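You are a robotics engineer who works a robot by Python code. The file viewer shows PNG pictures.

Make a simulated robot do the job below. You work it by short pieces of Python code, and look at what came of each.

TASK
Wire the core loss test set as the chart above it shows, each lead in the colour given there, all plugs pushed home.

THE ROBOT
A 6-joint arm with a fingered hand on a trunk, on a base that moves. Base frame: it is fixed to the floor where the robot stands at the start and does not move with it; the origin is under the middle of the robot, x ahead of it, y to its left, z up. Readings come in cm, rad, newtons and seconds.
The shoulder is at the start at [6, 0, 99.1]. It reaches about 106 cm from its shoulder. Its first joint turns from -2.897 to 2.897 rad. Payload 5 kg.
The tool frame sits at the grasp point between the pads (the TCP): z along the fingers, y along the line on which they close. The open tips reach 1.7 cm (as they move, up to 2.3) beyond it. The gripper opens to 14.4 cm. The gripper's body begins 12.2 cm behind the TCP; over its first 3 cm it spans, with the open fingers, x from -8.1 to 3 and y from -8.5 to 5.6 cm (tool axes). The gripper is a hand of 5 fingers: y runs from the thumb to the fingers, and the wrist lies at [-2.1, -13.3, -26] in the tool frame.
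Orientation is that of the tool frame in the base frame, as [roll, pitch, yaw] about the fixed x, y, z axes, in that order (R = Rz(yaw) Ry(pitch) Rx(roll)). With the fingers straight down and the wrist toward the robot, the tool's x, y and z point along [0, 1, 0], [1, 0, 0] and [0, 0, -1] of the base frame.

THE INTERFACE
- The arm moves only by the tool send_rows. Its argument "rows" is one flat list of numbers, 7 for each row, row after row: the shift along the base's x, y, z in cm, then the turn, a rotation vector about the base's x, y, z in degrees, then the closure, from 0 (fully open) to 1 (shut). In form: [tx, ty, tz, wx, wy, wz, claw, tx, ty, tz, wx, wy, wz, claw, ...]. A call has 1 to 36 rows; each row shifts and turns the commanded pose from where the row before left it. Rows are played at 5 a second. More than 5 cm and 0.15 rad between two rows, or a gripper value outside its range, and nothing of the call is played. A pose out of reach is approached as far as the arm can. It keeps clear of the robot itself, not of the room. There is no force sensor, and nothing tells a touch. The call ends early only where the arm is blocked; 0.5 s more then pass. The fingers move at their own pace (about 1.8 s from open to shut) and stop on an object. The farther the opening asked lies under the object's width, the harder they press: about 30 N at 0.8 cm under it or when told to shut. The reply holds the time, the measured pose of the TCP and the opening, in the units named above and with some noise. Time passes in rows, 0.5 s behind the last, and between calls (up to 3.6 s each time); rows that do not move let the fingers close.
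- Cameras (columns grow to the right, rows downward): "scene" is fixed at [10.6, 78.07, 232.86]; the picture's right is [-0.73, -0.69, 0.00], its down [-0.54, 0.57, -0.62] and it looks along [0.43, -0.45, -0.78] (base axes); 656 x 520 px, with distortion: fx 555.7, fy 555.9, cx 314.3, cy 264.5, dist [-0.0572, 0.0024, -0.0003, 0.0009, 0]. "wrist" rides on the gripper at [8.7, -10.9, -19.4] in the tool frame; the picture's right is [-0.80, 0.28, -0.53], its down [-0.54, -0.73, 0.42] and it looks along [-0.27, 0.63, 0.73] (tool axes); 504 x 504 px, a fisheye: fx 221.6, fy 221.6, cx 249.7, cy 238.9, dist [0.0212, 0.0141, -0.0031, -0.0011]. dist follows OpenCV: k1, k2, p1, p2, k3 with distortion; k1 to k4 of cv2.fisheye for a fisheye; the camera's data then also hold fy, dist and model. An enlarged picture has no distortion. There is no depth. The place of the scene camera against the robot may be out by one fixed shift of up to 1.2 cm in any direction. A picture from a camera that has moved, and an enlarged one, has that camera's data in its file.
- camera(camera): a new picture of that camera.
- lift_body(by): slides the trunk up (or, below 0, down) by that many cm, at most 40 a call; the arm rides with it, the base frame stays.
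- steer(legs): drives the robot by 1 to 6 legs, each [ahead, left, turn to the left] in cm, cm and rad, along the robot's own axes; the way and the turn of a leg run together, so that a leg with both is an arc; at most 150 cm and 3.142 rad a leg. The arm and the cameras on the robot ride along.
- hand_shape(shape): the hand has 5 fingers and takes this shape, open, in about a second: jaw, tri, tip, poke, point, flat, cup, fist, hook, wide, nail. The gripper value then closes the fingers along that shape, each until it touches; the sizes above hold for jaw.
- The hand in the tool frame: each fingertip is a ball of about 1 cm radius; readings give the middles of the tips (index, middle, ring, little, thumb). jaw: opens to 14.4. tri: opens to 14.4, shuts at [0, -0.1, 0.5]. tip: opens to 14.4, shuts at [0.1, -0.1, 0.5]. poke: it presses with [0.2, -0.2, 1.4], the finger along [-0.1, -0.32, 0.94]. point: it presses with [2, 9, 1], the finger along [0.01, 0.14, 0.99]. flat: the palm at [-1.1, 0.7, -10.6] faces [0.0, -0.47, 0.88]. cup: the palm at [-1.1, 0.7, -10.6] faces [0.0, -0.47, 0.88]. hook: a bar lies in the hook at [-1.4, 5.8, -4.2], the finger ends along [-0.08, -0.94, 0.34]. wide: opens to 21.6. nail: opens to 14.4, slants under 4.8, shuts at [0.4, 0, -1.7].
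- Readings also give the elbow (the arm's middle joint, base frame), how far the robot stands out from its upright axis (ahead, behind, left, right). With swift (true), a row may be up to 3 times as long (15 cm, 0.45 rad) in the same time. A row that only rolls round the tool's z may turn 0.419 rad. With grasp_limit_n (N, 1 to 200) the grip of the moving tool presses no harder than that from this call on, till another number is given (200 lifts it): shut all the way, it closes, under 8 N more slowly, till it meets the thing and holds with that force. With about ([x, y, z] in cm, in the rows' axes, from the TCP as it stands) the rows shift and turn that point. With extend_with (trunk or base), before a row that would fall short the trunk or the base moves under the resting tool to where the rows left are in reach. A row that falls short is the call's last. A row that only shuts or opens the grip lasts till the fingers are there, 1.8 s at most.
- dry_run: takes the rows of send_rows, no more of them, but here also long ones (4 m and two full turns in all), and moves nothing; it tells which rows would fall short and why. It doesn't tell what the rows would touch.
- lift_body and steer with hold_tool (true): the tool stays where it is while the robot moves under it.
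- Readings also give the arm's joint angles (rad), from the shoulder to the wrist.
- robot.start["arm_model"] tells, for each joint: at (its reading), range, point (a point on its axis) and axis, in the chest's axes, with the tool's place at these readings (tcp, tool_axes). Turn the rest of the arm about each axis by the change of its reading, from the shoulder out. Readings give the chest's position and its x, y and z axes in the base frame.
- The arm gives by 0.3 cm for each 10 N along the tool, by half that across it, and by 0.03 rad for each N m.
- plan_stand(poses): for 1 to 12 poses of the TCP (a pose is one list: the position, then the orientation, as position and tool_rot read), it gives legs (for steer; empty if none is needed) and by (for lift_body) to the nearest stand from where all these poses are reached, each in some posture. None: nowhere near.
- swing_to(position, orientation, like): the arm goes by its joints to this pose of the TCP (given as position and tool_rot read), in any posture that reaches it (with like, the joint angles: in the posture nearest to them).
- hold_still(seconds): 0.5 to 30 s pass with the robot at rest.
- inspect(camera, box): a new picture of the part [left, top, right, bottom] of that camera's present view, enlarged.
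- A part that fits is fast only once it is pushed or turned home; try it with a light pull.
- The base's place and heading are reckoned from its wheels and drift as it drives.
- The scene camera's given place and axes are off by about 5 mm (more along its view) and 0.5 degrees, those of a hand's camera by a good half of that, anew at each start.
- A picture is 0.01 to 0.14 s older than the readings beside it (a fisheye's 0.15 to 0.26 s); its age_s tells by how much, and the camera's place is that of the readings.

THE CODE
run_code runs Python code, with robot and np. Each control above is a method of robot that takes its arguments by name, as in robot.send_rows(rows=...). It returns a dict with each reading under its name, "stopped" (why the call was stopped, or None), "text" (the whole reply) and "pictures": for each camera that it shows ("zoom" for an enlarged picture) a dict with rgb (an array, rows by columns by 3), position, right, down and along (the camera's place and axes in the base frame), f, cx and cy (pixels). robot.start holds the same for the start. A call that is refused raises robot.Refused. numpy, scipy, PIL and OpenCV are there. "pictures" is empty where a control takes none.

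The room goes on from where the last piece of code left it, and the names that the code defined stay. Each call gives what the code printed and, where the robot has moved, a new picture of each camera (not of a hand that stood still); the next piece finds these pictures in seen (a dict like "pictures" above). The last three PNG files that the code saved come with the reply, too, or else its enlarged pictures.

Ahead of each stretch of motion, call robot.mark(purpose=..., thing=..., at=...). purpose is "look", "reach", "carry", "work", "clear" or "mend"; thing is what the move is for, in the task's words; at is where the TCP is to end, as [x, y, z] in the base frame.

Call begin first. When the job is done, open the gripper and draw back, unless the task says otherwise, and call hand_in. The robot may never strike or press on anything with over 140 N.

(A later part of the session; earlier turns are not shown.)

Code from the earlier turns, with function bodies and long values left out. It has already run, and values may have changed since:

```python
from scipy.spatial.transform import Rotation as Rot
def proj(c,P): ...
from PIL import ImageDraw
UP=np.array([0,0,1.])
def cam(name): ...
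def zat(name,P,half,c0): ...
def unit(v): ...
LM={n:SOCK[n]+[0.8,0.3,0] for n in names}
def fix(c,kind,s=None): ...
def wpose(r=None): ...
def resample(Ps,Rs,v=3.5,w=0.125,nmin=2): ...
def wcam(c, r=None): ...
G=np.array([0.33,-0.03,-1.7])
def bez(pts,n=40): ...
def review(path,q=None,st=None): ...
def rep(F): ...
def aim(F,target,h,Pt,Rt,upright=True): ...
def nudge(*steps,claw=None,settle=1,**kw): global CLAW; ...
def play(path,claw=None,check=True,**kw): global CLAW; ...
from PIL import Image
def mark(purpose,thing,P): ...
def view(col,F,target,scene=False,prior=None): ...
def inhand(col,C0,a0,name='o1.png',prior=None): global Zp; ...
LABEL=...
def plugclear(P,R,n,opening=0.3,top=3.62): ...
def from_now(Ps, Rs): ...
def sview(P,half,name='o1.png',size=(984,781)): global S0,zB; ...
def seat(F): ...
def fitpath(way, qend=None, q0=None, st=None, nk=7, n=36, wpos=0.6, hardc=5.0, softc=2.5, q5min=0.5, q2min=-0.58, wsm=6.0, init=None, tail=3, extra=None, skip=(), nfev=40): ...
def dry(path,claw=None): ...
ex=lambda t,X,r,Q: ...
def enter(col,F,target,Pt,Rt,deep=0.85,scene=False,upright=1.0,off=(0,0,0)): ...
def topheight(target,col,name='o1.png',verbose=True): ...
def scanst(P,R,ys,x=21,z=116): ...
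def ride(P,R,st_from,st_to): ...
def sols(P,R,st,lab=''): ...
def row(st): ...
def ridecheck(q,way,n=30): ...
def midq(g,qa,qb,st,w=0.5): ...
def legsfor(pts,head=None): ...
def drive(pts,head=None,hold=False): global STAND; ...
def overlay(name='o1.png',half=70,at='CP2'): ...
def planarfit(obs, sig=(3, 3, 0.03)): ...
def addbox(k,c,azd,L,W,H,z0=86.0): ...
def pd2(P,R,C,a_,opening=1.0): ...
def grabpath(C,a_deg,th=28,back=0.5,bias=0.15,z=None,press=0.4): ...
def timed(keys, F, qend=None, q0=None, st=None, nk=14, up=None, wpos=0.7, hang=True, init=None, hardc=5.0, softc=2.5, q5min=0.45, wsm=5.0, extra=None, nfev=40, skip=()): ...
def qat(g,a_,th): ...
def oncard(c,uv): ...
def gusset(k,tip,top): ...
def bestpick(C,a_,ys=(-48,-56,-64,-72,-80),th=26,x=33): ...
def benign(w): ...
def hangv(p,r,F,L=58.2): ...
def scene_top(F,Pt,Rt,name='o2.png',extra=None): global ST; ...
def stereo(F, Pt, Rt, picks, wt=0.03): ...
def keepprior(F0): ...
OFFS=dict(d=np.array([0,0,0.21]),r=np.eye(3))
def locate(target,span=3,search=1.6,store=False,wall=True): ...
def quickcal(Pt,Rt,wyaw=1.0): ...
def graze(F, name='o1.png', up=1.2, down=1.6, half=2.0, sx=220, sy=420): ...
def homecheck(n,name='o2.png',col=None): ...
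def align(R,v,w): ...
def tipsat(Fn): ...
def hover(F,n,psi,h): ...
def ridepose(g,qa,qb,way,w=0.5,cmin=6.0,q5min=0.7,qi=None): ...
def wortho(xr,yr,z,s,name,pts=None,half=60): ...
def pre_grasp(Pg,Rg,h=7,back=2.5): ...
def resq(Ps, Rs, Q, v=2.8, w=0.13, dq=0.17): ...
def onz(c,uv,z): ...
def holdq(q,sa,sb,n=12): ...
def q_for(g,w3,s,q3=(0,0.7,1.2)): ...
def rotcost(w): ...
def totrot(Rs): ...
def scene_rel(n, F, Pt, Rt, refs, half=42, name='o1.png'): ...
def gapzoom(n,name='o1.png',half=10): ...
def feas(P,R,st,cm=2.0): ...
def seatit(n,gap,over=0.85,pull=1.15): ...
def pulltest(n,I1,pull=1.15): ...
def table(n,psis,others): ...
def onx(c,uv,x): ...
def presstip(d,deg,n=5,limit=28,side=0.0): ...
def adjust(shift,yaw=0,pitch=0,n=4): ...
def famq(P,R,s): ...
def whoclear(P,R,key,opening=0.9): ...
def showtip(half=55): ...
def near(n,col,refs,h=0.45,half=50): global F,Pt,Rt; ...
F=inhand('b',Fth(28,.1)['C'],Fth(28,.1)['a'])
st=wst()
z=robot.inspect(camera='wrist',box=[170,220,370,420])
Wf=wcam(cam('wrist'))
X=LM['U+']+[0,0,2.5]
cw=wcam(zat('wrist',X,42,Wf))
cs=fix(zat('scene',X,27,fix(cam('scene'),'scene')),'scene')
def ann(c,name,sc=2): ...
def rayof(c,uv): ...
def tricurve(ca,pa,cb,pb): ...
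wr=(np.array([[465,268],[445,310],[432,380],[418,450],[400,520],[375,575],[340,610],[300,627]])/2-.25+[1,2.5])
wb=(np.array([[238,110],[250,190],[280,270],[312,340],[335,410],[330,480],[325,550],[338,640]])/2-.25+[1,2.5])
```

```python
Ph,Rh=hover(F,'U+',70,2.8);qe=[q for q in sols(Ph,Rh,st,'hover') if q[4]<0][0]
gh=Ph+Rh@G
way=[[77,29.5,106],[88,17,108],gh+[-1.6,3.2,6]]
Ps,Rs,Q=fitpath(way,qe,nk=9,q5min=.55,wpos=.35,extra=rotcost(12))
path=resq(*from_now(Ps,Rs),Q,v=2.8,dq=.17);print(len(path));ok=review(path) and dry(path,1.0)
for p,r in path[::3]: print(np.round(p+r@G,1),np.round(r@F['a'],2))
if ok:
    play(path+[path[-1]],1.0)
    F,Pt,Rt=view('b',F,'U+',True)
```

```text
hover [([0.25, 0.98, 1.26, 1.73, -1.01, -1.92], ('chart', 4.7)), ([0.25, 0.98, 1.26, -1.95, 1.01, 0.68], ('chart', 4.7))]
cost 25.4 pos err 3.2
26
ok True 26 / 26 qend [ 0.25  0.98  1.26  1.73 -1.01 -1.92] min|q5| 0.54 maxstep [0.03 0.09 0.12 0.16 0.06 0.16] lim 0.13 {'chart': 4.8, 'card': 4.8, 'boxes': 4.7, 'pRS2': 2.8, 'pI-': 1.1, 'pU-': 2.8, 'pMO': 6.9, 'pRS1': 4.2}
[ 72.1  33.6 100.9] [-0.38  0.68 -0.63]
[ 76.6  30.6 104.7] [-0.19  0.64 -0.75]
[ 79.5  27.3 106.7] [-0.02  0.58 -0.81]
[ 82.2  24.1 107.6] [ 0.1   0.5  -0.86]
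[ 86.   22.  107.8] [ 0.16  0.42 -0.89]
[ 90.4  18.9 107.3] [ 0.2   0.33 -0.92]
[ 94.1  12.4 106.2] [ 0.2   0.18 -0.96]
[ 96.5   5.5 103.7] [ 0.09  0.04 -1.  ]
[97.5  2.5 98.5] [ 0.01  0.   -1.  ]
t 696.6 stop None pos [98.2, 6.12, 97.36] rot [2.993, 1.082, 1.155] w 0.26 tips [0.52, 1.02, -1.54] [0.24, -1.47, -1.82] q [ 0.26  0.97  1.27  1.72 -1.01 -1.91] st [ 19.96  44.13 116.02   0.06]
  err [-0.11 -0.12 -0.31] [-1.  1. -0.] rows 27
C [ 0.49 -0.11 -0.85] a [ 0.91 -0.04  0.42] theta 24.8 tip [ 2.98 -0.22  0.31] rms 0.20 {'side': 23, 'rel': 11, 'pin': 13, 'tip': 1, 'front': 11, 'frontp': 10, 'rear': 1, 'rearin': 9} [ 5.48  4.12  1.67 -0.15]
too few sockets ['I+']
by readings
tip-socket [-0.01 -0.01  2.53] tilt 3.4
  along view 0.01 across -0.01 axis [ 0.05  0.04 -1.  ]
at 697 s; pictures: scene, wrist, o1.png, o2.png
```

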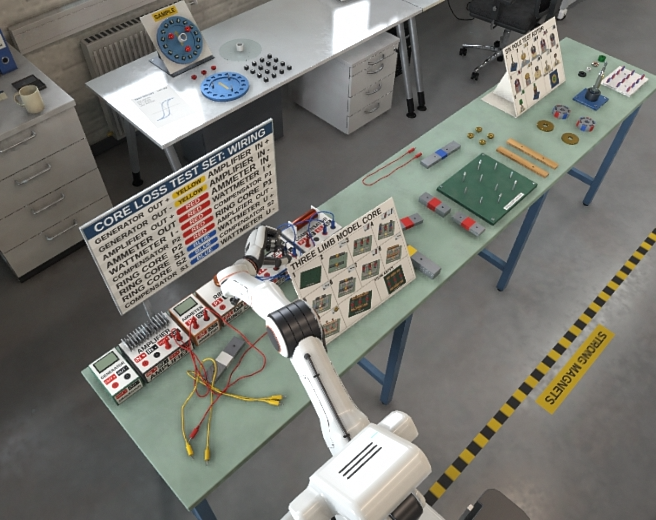

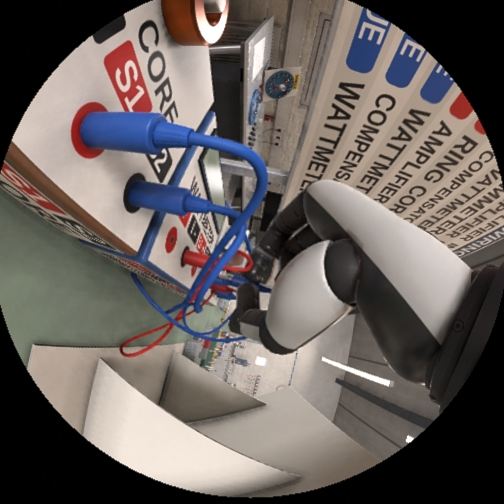

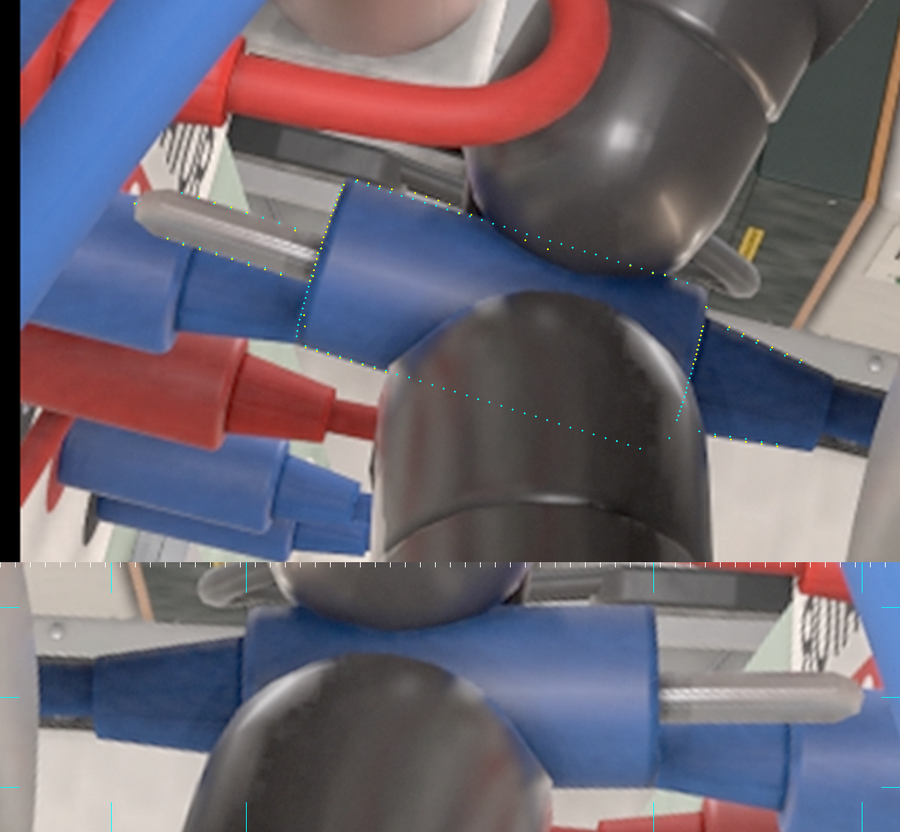

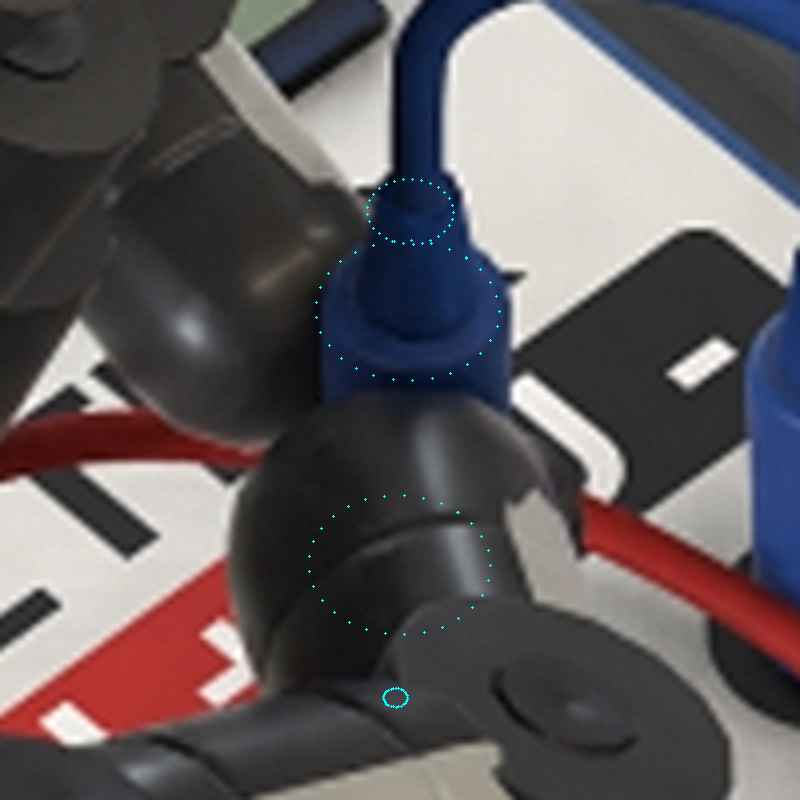

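```python
Wf=wcam(cam('wrist'));cw=wcam(zat('wrist',LM['U+']+[0,0,2.0],42,Wf));ann(cw,'o1.png')
sview(LM['U+']+[0,5,2],50,'o2.png')
P,R=wpose();print({n:np.round(plugclear(P,R,n),2) for n in ('RS1','RS2','I-','U-')})
P,R=hover(F,'U+',70,-1.3);print({n:np.round(plugclear(P,R,n),2) for n in ('RS1','RS2','I-','U-')},whoclear(P,R,'boxes',.3))
```

```text
{'RS1': array([ 5.12, 26.  ]), 'RS2': array([ 4.85, 11.  ]), 'I-': array([2.49, 6.  ]), 'U-': array([3.56, 0.  ])}
{'RS1': array([ 3.19, 24.  ]), 'RS2': array([ 0.9, 12. ]), 'I-': array([ 0.54, 13.  ]), 'U-': array([2.96, 0.  ])} [(26, 0.38), (6, 0.86), (0, 0.87)]
at 697 s; pictures: o1.png, o2.png
```

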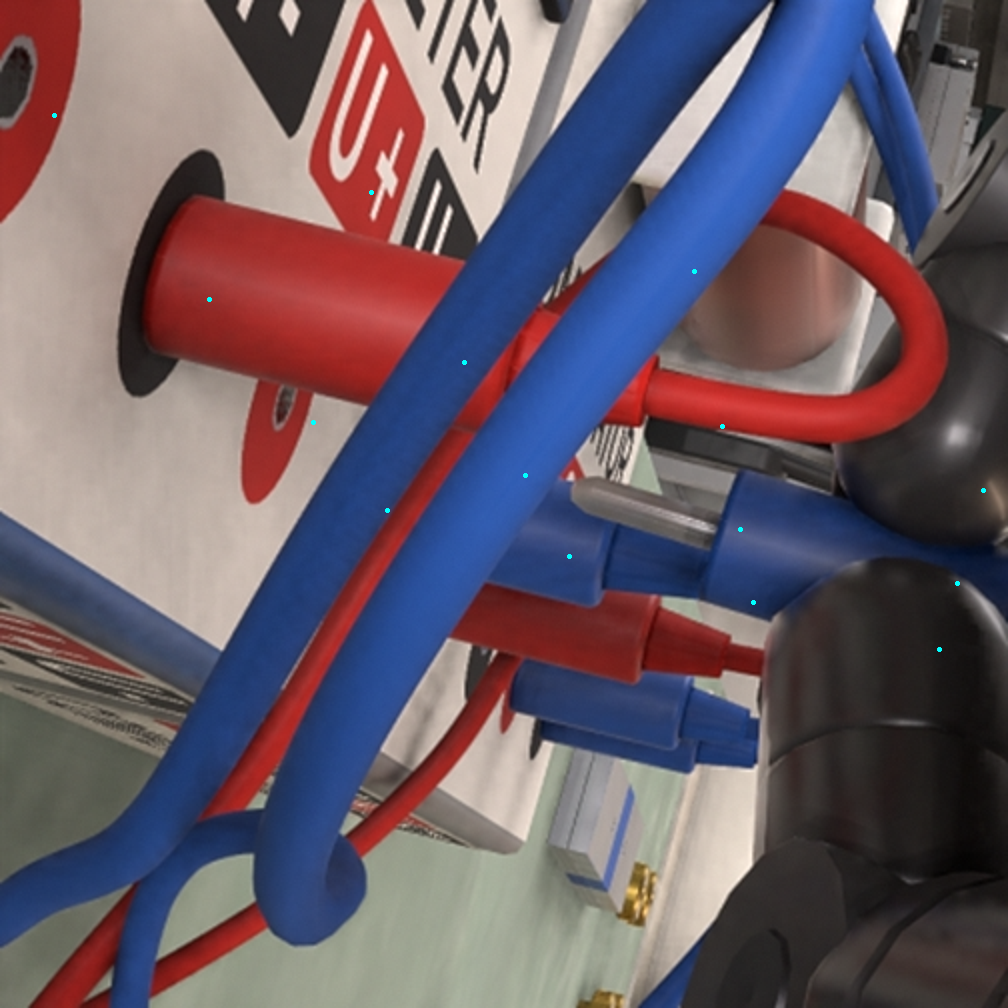

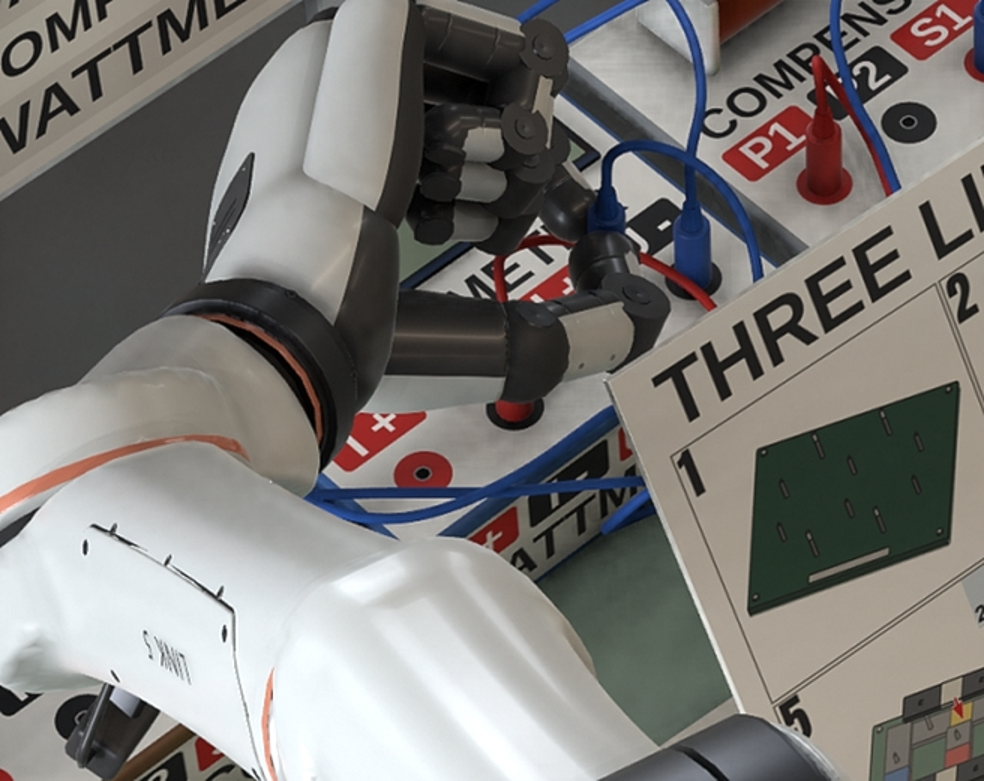

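```python
def near2(n,col,refs,psi,h=0.45,half=50,shift=(0,0,0)):
    global F,Pt,Rt
    Pn,Rn=hover(F,n,psi,h);Pn=Pn+shift;P,R=wpose();Ps=bez([P,Pn+[0,0,1.4],Pn],10)
    path=resample(Ps,[Rot.from_rotvec(t*Rot.from_matrix(Rn@R.T).as_rotvec()).as_matrix()@R for t in np.linspace(0,1,10)],v=0.9,w=0.03)
    play(path+[path[-1]]*2,1.0)
    F=inhand(col,F['C'],F['a'],None) or F;Pt,Rt=wpose();Pt=Pt+OFFS['d'];aim(F,n,0,Pt,Rt)
    scene_rel(n,F,Pt,Rt,refs,half=half);graze(F,'o2.png',up=0.5,down=1.0,sy=500)
for psi in (70,73,76):
    P,R=hover(F,'U+',psi,-1.3);print(psi,{n:np.round(plugclear(P,R,n),2) for n in ('RS1','RS2','I-','U-')},whoclear(P,R,'boxes',.3))
near2('U+','b',['I+','CP2'],73,0.4)
```

```text
70 {'RS1': array([ 3.19, 24.  ]), 'RS2': array([ 0.9, 12. ]), 'I-': array([ 0.54, 13.  ]), 'U-': array([2.96, 0.  ])} [(26, 0.38), (6, 0.86), (0, 0.87)]
73 {'RS1': array([ 3.51, 24.  ]), 'RS2': array([ 0.91, 12.  ]), 'I-': array([ 0.42, 13.  ]), 'U-': array([3.04, 0.  ])} [(6, 0.86), (0, 0.87), (1, 1.13)]
76 {'RS1': array([ 3.64, 12.  ]), 'RS2': array([ 1.04, 12.  ]), 'I-': array([ 0.32, 13.  ]), 'U-': array([3.12, 0.  ])} [(6, 0.86), (0, 0.87), (1, 1.13)]
t 697.9 stop None pos [98.41, 6.24, 95.41] rot [3.045, 1.134, 1.25] w 0.29 tips [0.51, 1.02, -1.64] [0.24, -1.47, -1.82] q [ 0.26  1.    1.28  1.64 -1.01 -1.89] st [ 19.96  44.14 116.02   0.06]
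  err [0.03 0.01 0.13] [ 1. -2. -1.] rows 6
C [ 0.42 -0.14 -0.84] a [ 0.85 -0.1   0.52] theta 31.8 tip [ 2.75 -0.4   0.6 ] rms 0.57 {'side': 12, 'rel': 1, 'pin': 9, 'tip': 0, 'front': 14, 'frontp': 7, 'rear': 0, 'rearin': 11} [ 2.21 -8.04  0.01 -0.02]
tip-socket [-0.25 -0.29  0.62] tilt 7.5
I+ [-0.05  0.22] 28 0.06
CP2 [0.2  0.16] 62 0.04
px/cm 151 right [-0.72 -0.69  0.  ]
picture right = world [-0.98 -0.18  0.1 ]
at 698 s; pictures: scene, wrist, o1.png, o2.png
```

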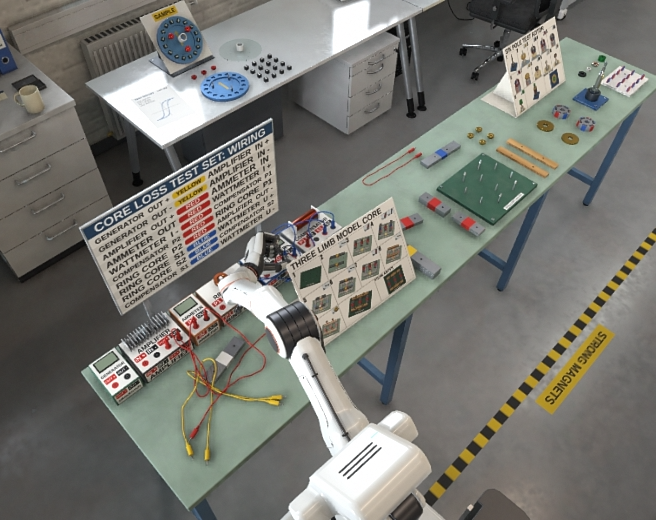

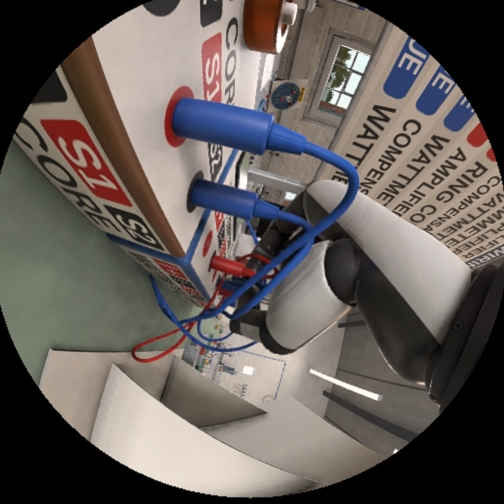

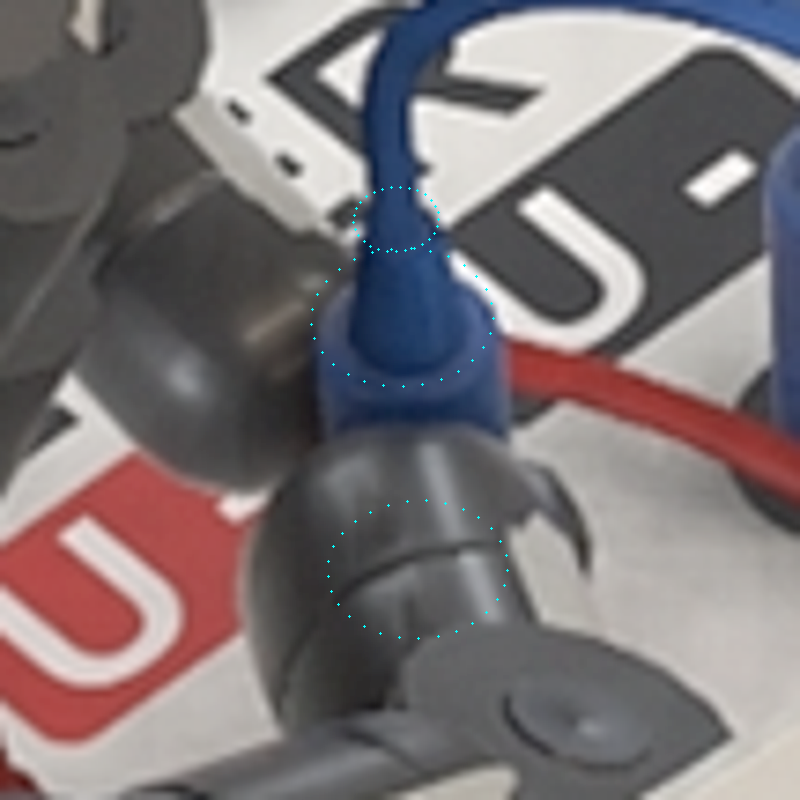

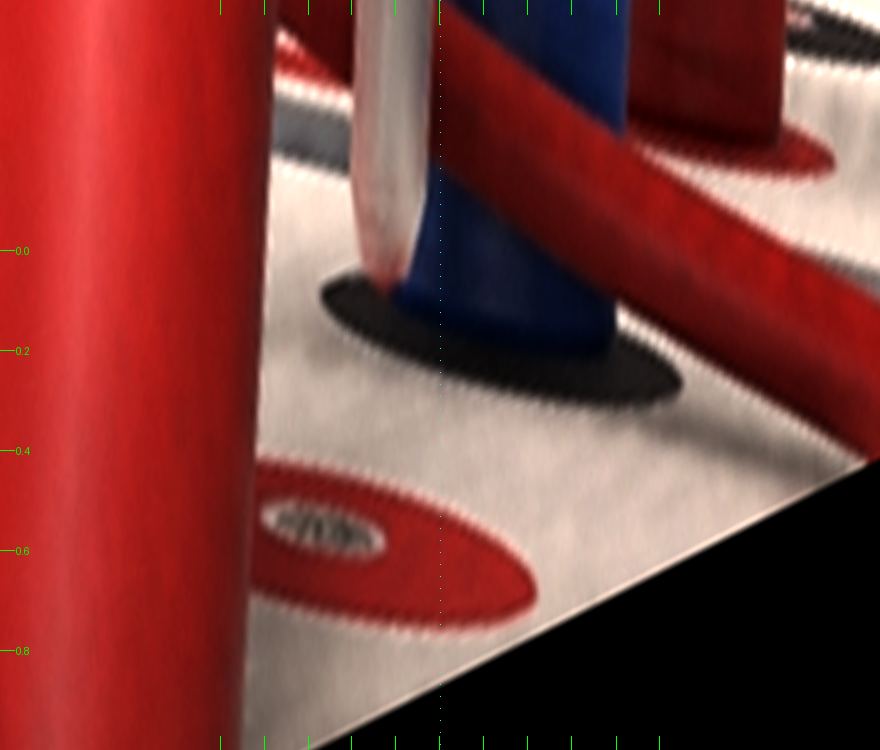

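```python
F=dict(F);F['C']=np.array([0.49,-0.11,-0.85]);F['a']=unit(np.array([0.907,-0.04,0.419]));F['tip']=F['C']+2.746*F['a'];print(F['tip'])
Pt,Rt=wpose();Pt=Pt+OFFS['d'];aim(F,'U+',0,Pt,Rt)
scene_rel('U+',F,Pt,Rt,['I+','CP2'],half=50);graze(F,'o2.png',up=1.6,down=1.0,sy=300)
```

```text
[ 2.98 -0.22  0.3 ]
tip-socket [0.04 0.01 0.54] tilt 0.1
I+ [-0.05  0.23] 28 0.06
CP2 [0.19 0.16] 62 0.04
px/cm 150 right [-0.72 -0.69  0.  ]
picture right = world [-0.98 -0.18 -0.  ]
at 698 s; pictures: o1.png, o2.png
```

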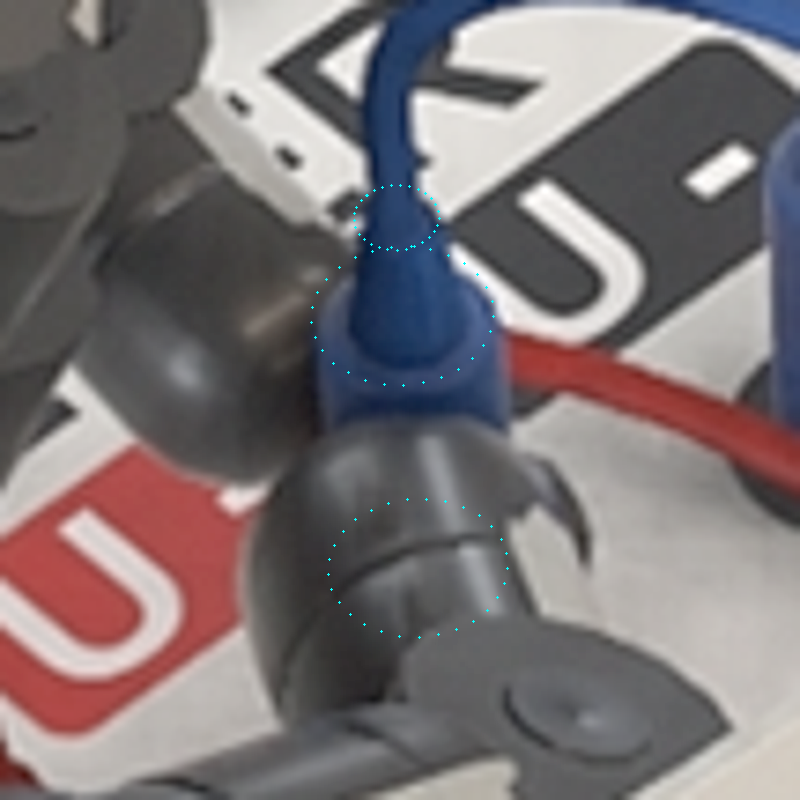

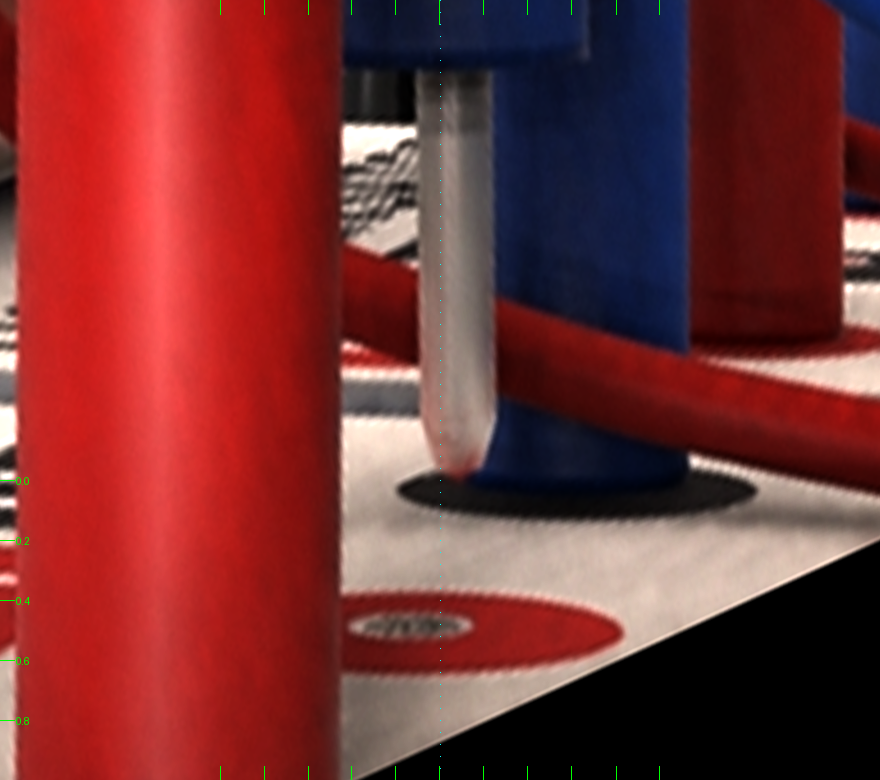

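```python
mark('work','blue plug into '+LABEL['U+'],wpose()[0]-UP*1.9)
nudge([0.22,-0.09,-0.3],claw=1.0,settle=2)
Pt,Rt=wpose();Pt=Pt+OFFS['d'];aim(F,'U+',0,Pt,Rt)
scene_rel('U+',F,Pt,Rt,['I+','CP2'],half=50);graze(F,'o2.png',up=1.6,down=1.0,sy=300)
```

```text
t 698.6 stop None pos [98.54, 6.1, 95.12] rot [3.045, 1.134, 1.25] w 0.29 tips [0.51, 1.02, -1.64] [0.24, -1.47, -1.82] q [ 0.26  1.02  1.27  1.64 -1.01 -1.89] st [ 19.96  44.14 116.02   0.06]
tip-socket [ 0.16 -0.14  0.25] tilt 0.1
I+ [0.07 0.58] 33 0.07
CP2 [0.57 0.21] 62 0.04
px/cm 149 right [-0.72 -0.69  0.  ]
picture right = world [-0.98 -0.18 -0.  ]
at 699 s; pictures: scene, wrist, o1.png, o2.png
```

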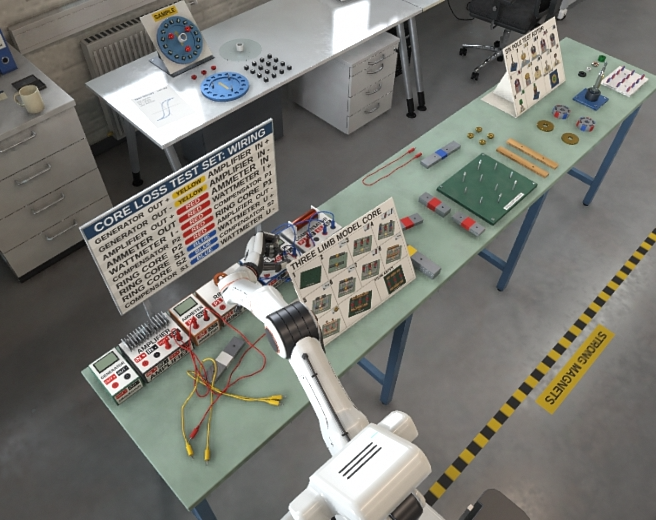

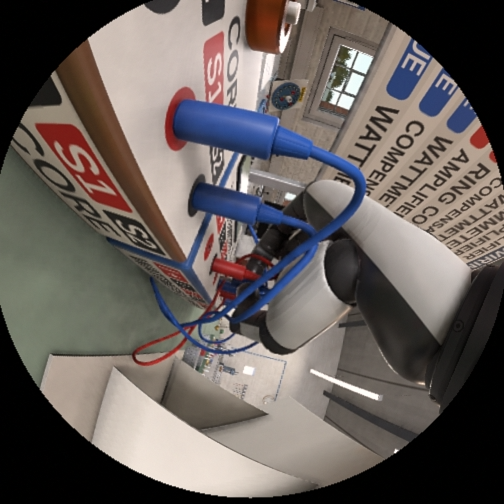

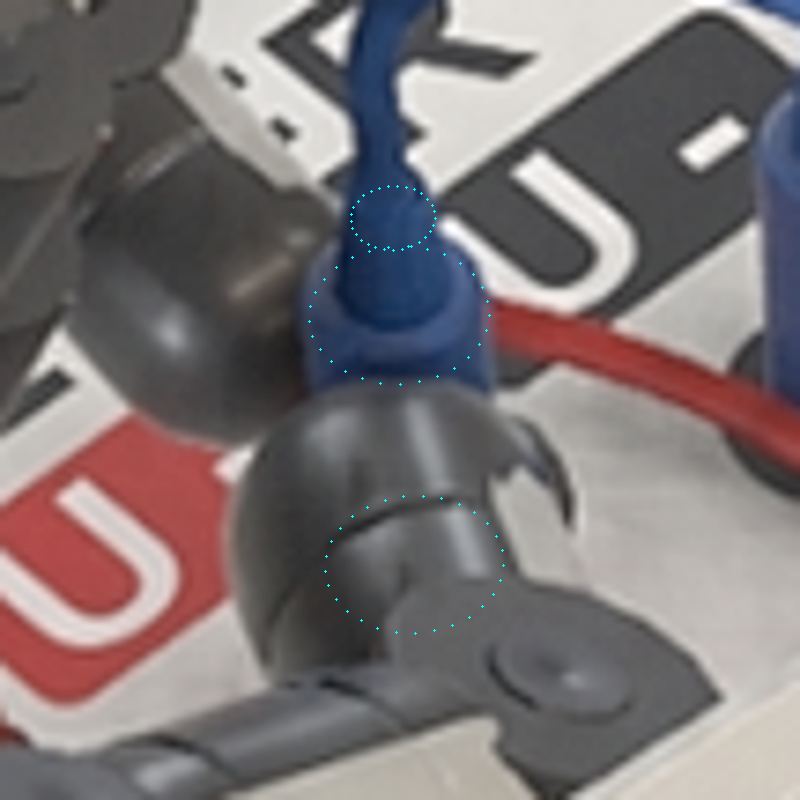

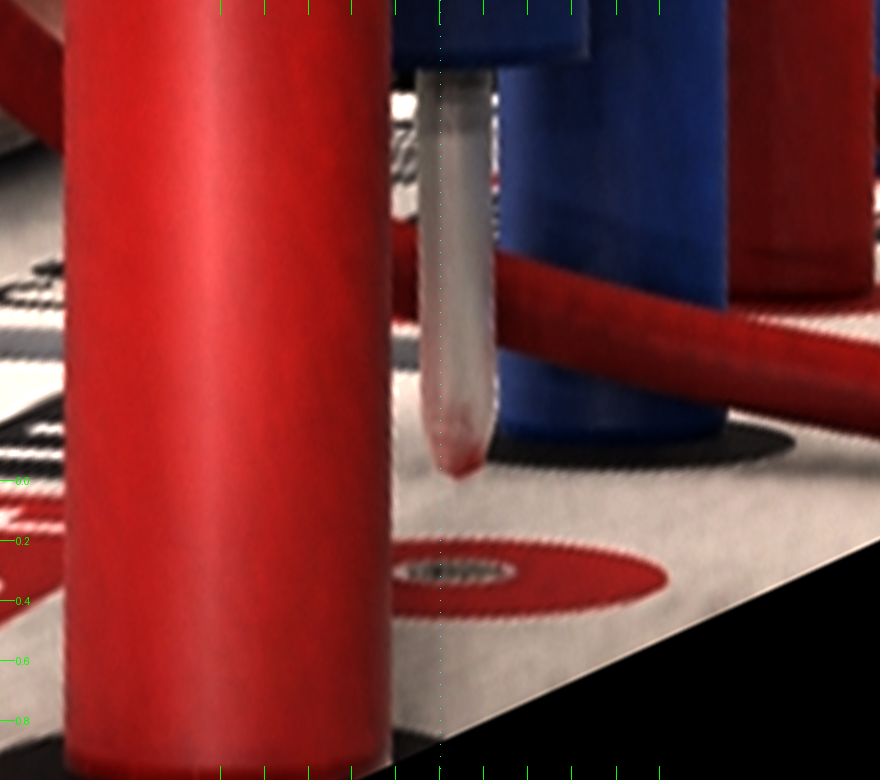

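```python
nudge([0.02,0,-.2],[0,0,-.3],[0,0,-.3],[0,0,-.3],claw=1.0,settle=2)
graze(F,'o1.png',up=2.2,down=0.3,sy=300);homecheck('U+','o2.png')
```

```text
t 700.0 stop None pos [98.56, 6.07, 94.36] rot [3.041, 1.129, 1.244] w 0.19 tips [0.46, 1.06, -1.47] [0.25, -1.55, -1.74] q [ 0.26  1.03  1.26  1.64 -1.01 -1.88] st [ 19.93  44.15 116.02   0.06]
picture right = world [-0.98 -0.18 -0.01]
at 700 s; pictures: scene, wrist, o1.png, o2.png
```

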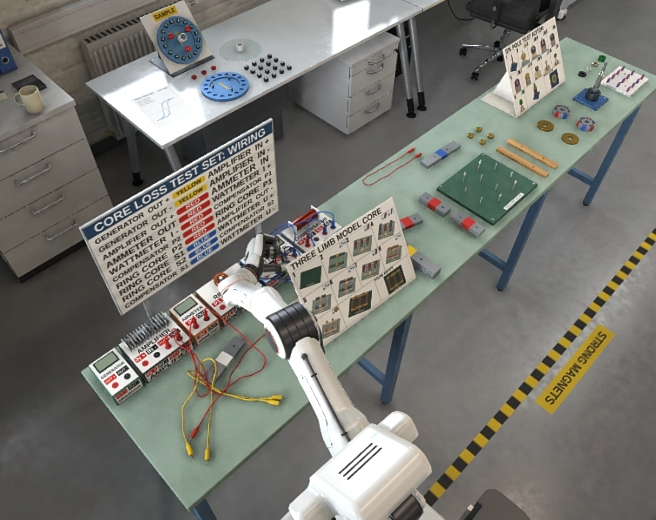

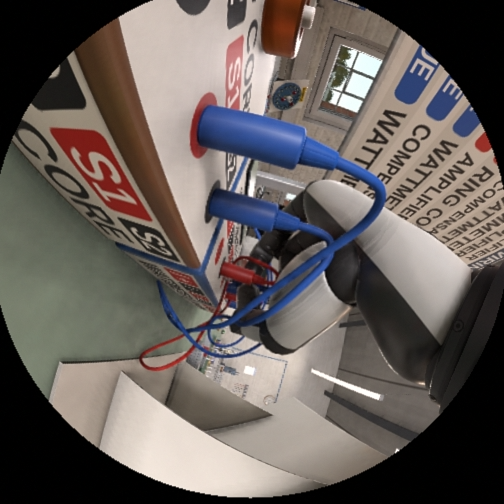

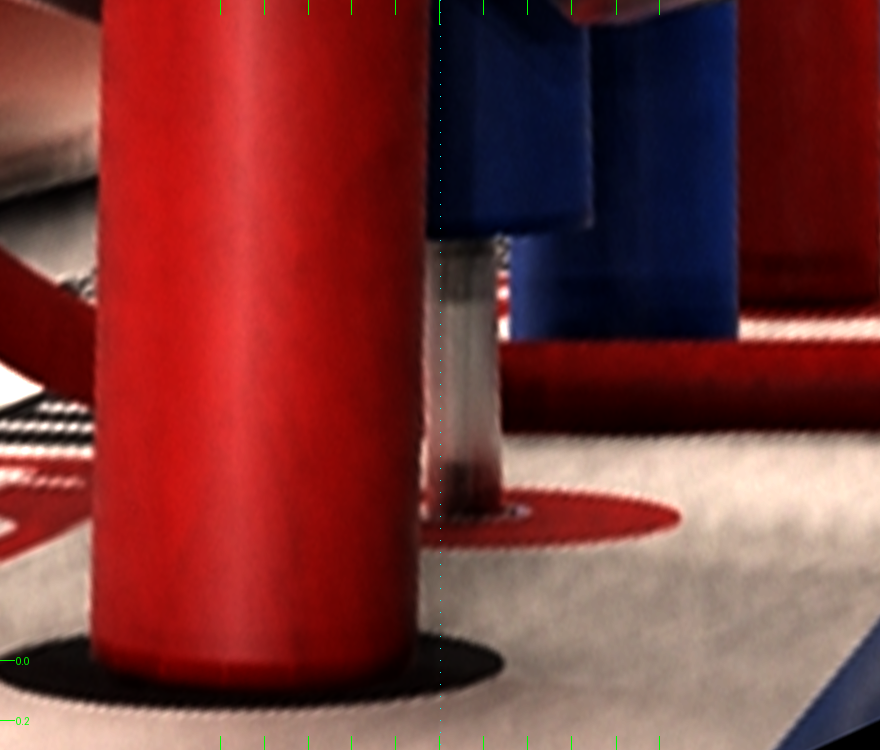

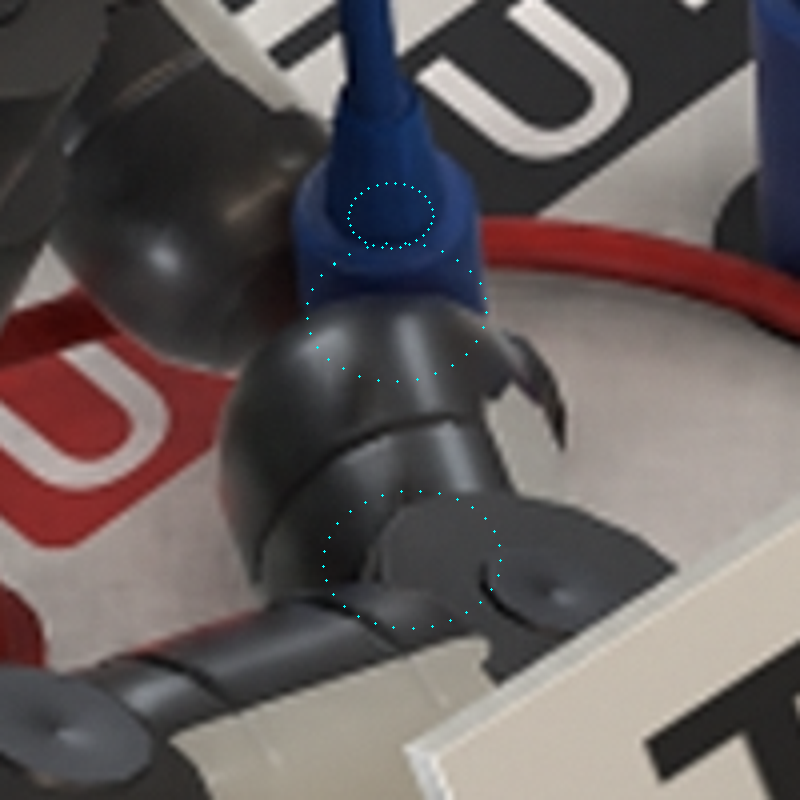

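```python
presstip(0.94+0.85,3,n=5,limit=28,side=-0.08)
I1=homecheck('U+','o2.png');graze(F,'o1.png',up=2.6,down=0.0,sy=300)
```

```text
t 701.5 stop None pos [98.49, 6.34, 92.94] rot [3.045, 1.083, 1.247] w 0.05 tips [0.59, 1.03, -1.5] [-0.12, -1.48, -1.78] q [ 0.26  1.04  1.25  1.64 -0.97 -1.87] st [ 19.73  44.17 116.1    0.06]
picture right = world [-0.98 -0.18 -0.03]
at 702 s; pictures: scene, wrist, o2.png, o1.png
```

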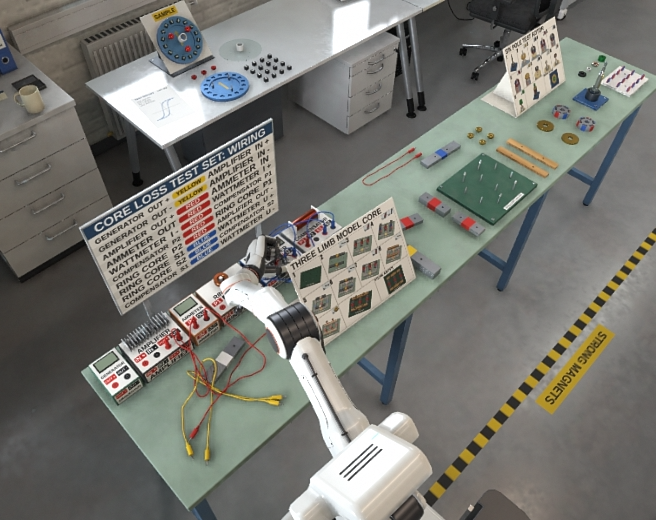

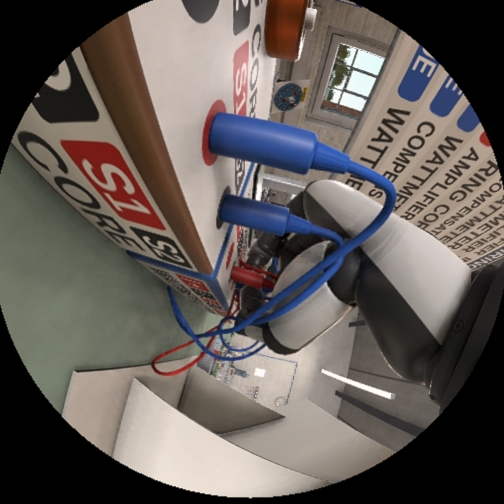

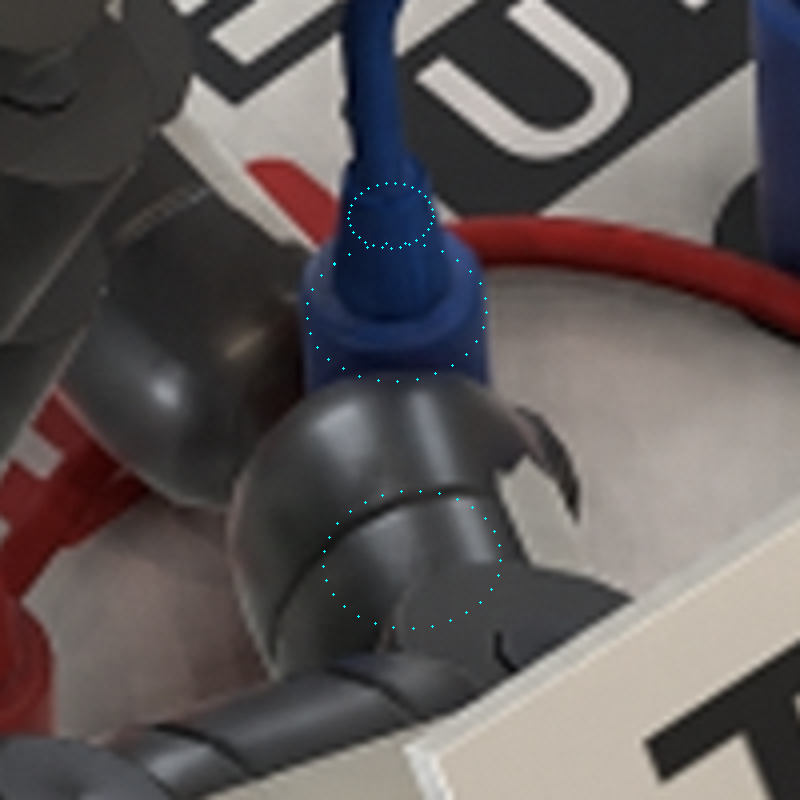

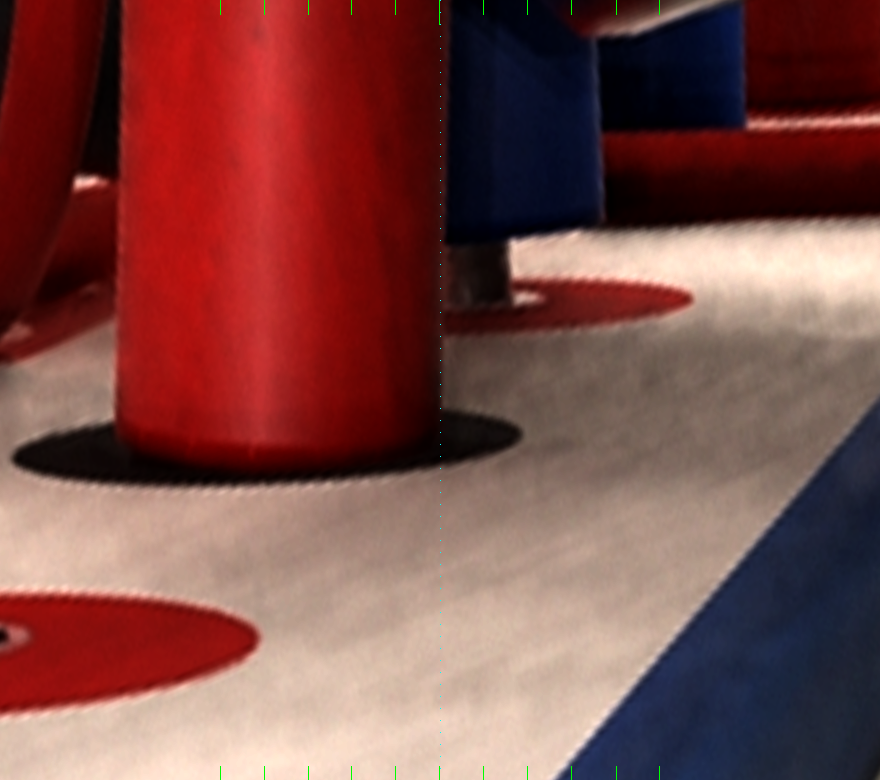

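```python
presstip(0.5,1,n=3,limit=32,side=-0.16)
I1=homecheck('U+','o2.png');graze(F,'o1.png',up=2.8,down=-0.2,sy=300)
```

```text
t 702.6 stop None pos [98.63, 6.38, 92.86] rot [3.035, 1.066, 1.244] w 0.0 tips [0.59, 1.03, -1.5] [-0.23, -1.35, -1.77] q [ 0.27  1.03  1.27  1.63 -0.95 -1.86] st [ 19.71  44.19 116.11   0.06]
picture right = world [-0.98 -0.18 -0.04]
at 703 s; pictures: scene, wrist, o2.png, o1.png
```

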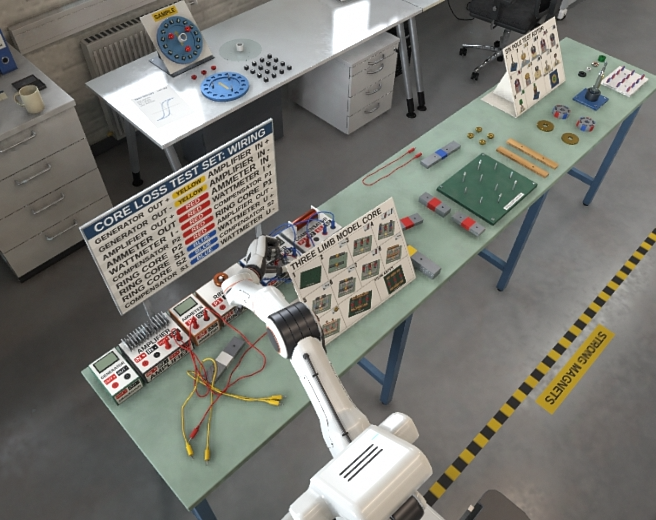

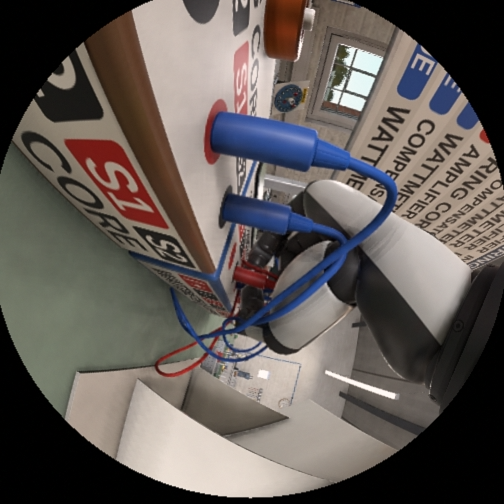

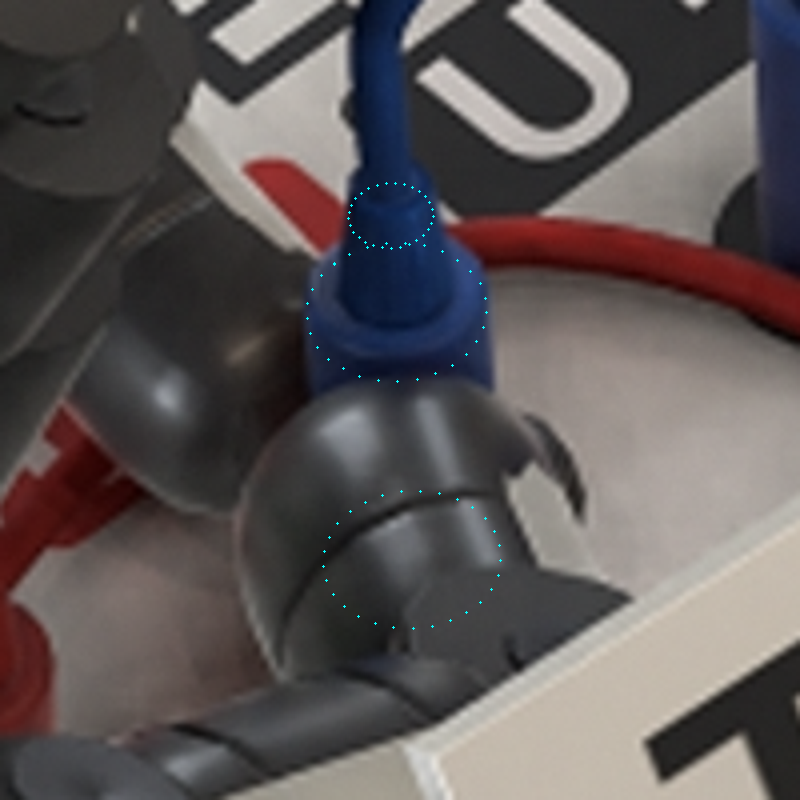

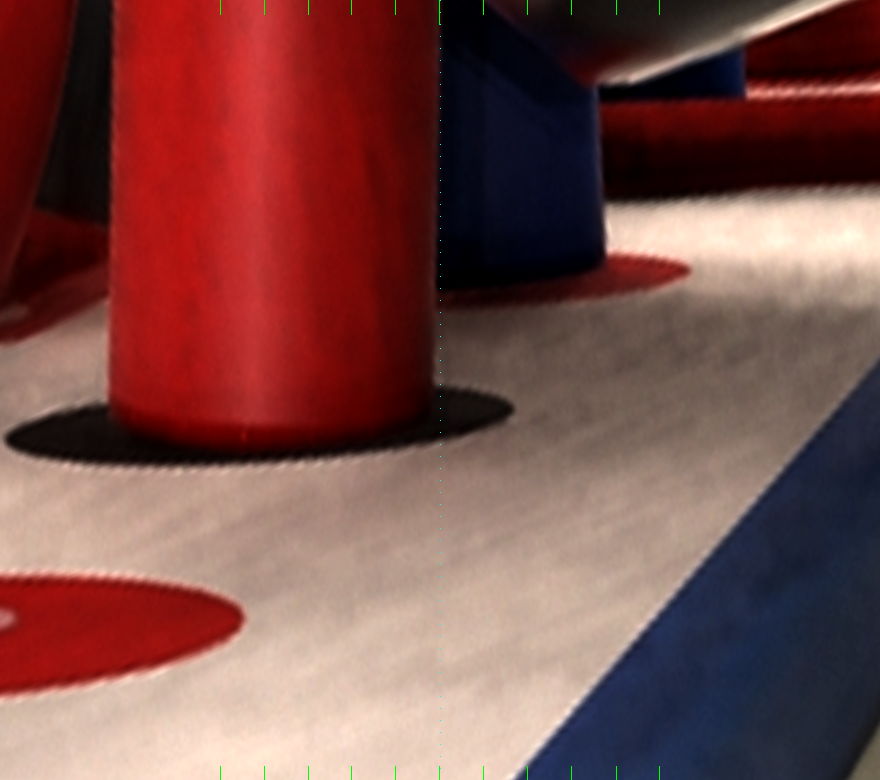

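```python
nudge([0,0,.65],[0,0,.55],claw=1.0);I2=homecheck('U+',None)
Image.fromarray(np.hstack([np.array(I1),np.array(I2)])).resize((1200,600)).save('o2.png');graze(F,'o1.png',up=2.8,down=-0.2,sy=300)
```

```text
t 703.4 stop None pos [98.56, 6.4, 93.05] rot [3.051, 1.06, 1.254] w 0.0 tips [0.59, 1.03, -1.5] [-0.13, -1.41, -1.71] q [ 0.27  1.02  1.27  1.64 -0.95 -1.87] st [ 19.99  43.97 116.02   0.06]
picture right = world [-0.98 -0.18 -0.04]
at 703 s; pictures: scene, wrist, o2.png, o1.png
```

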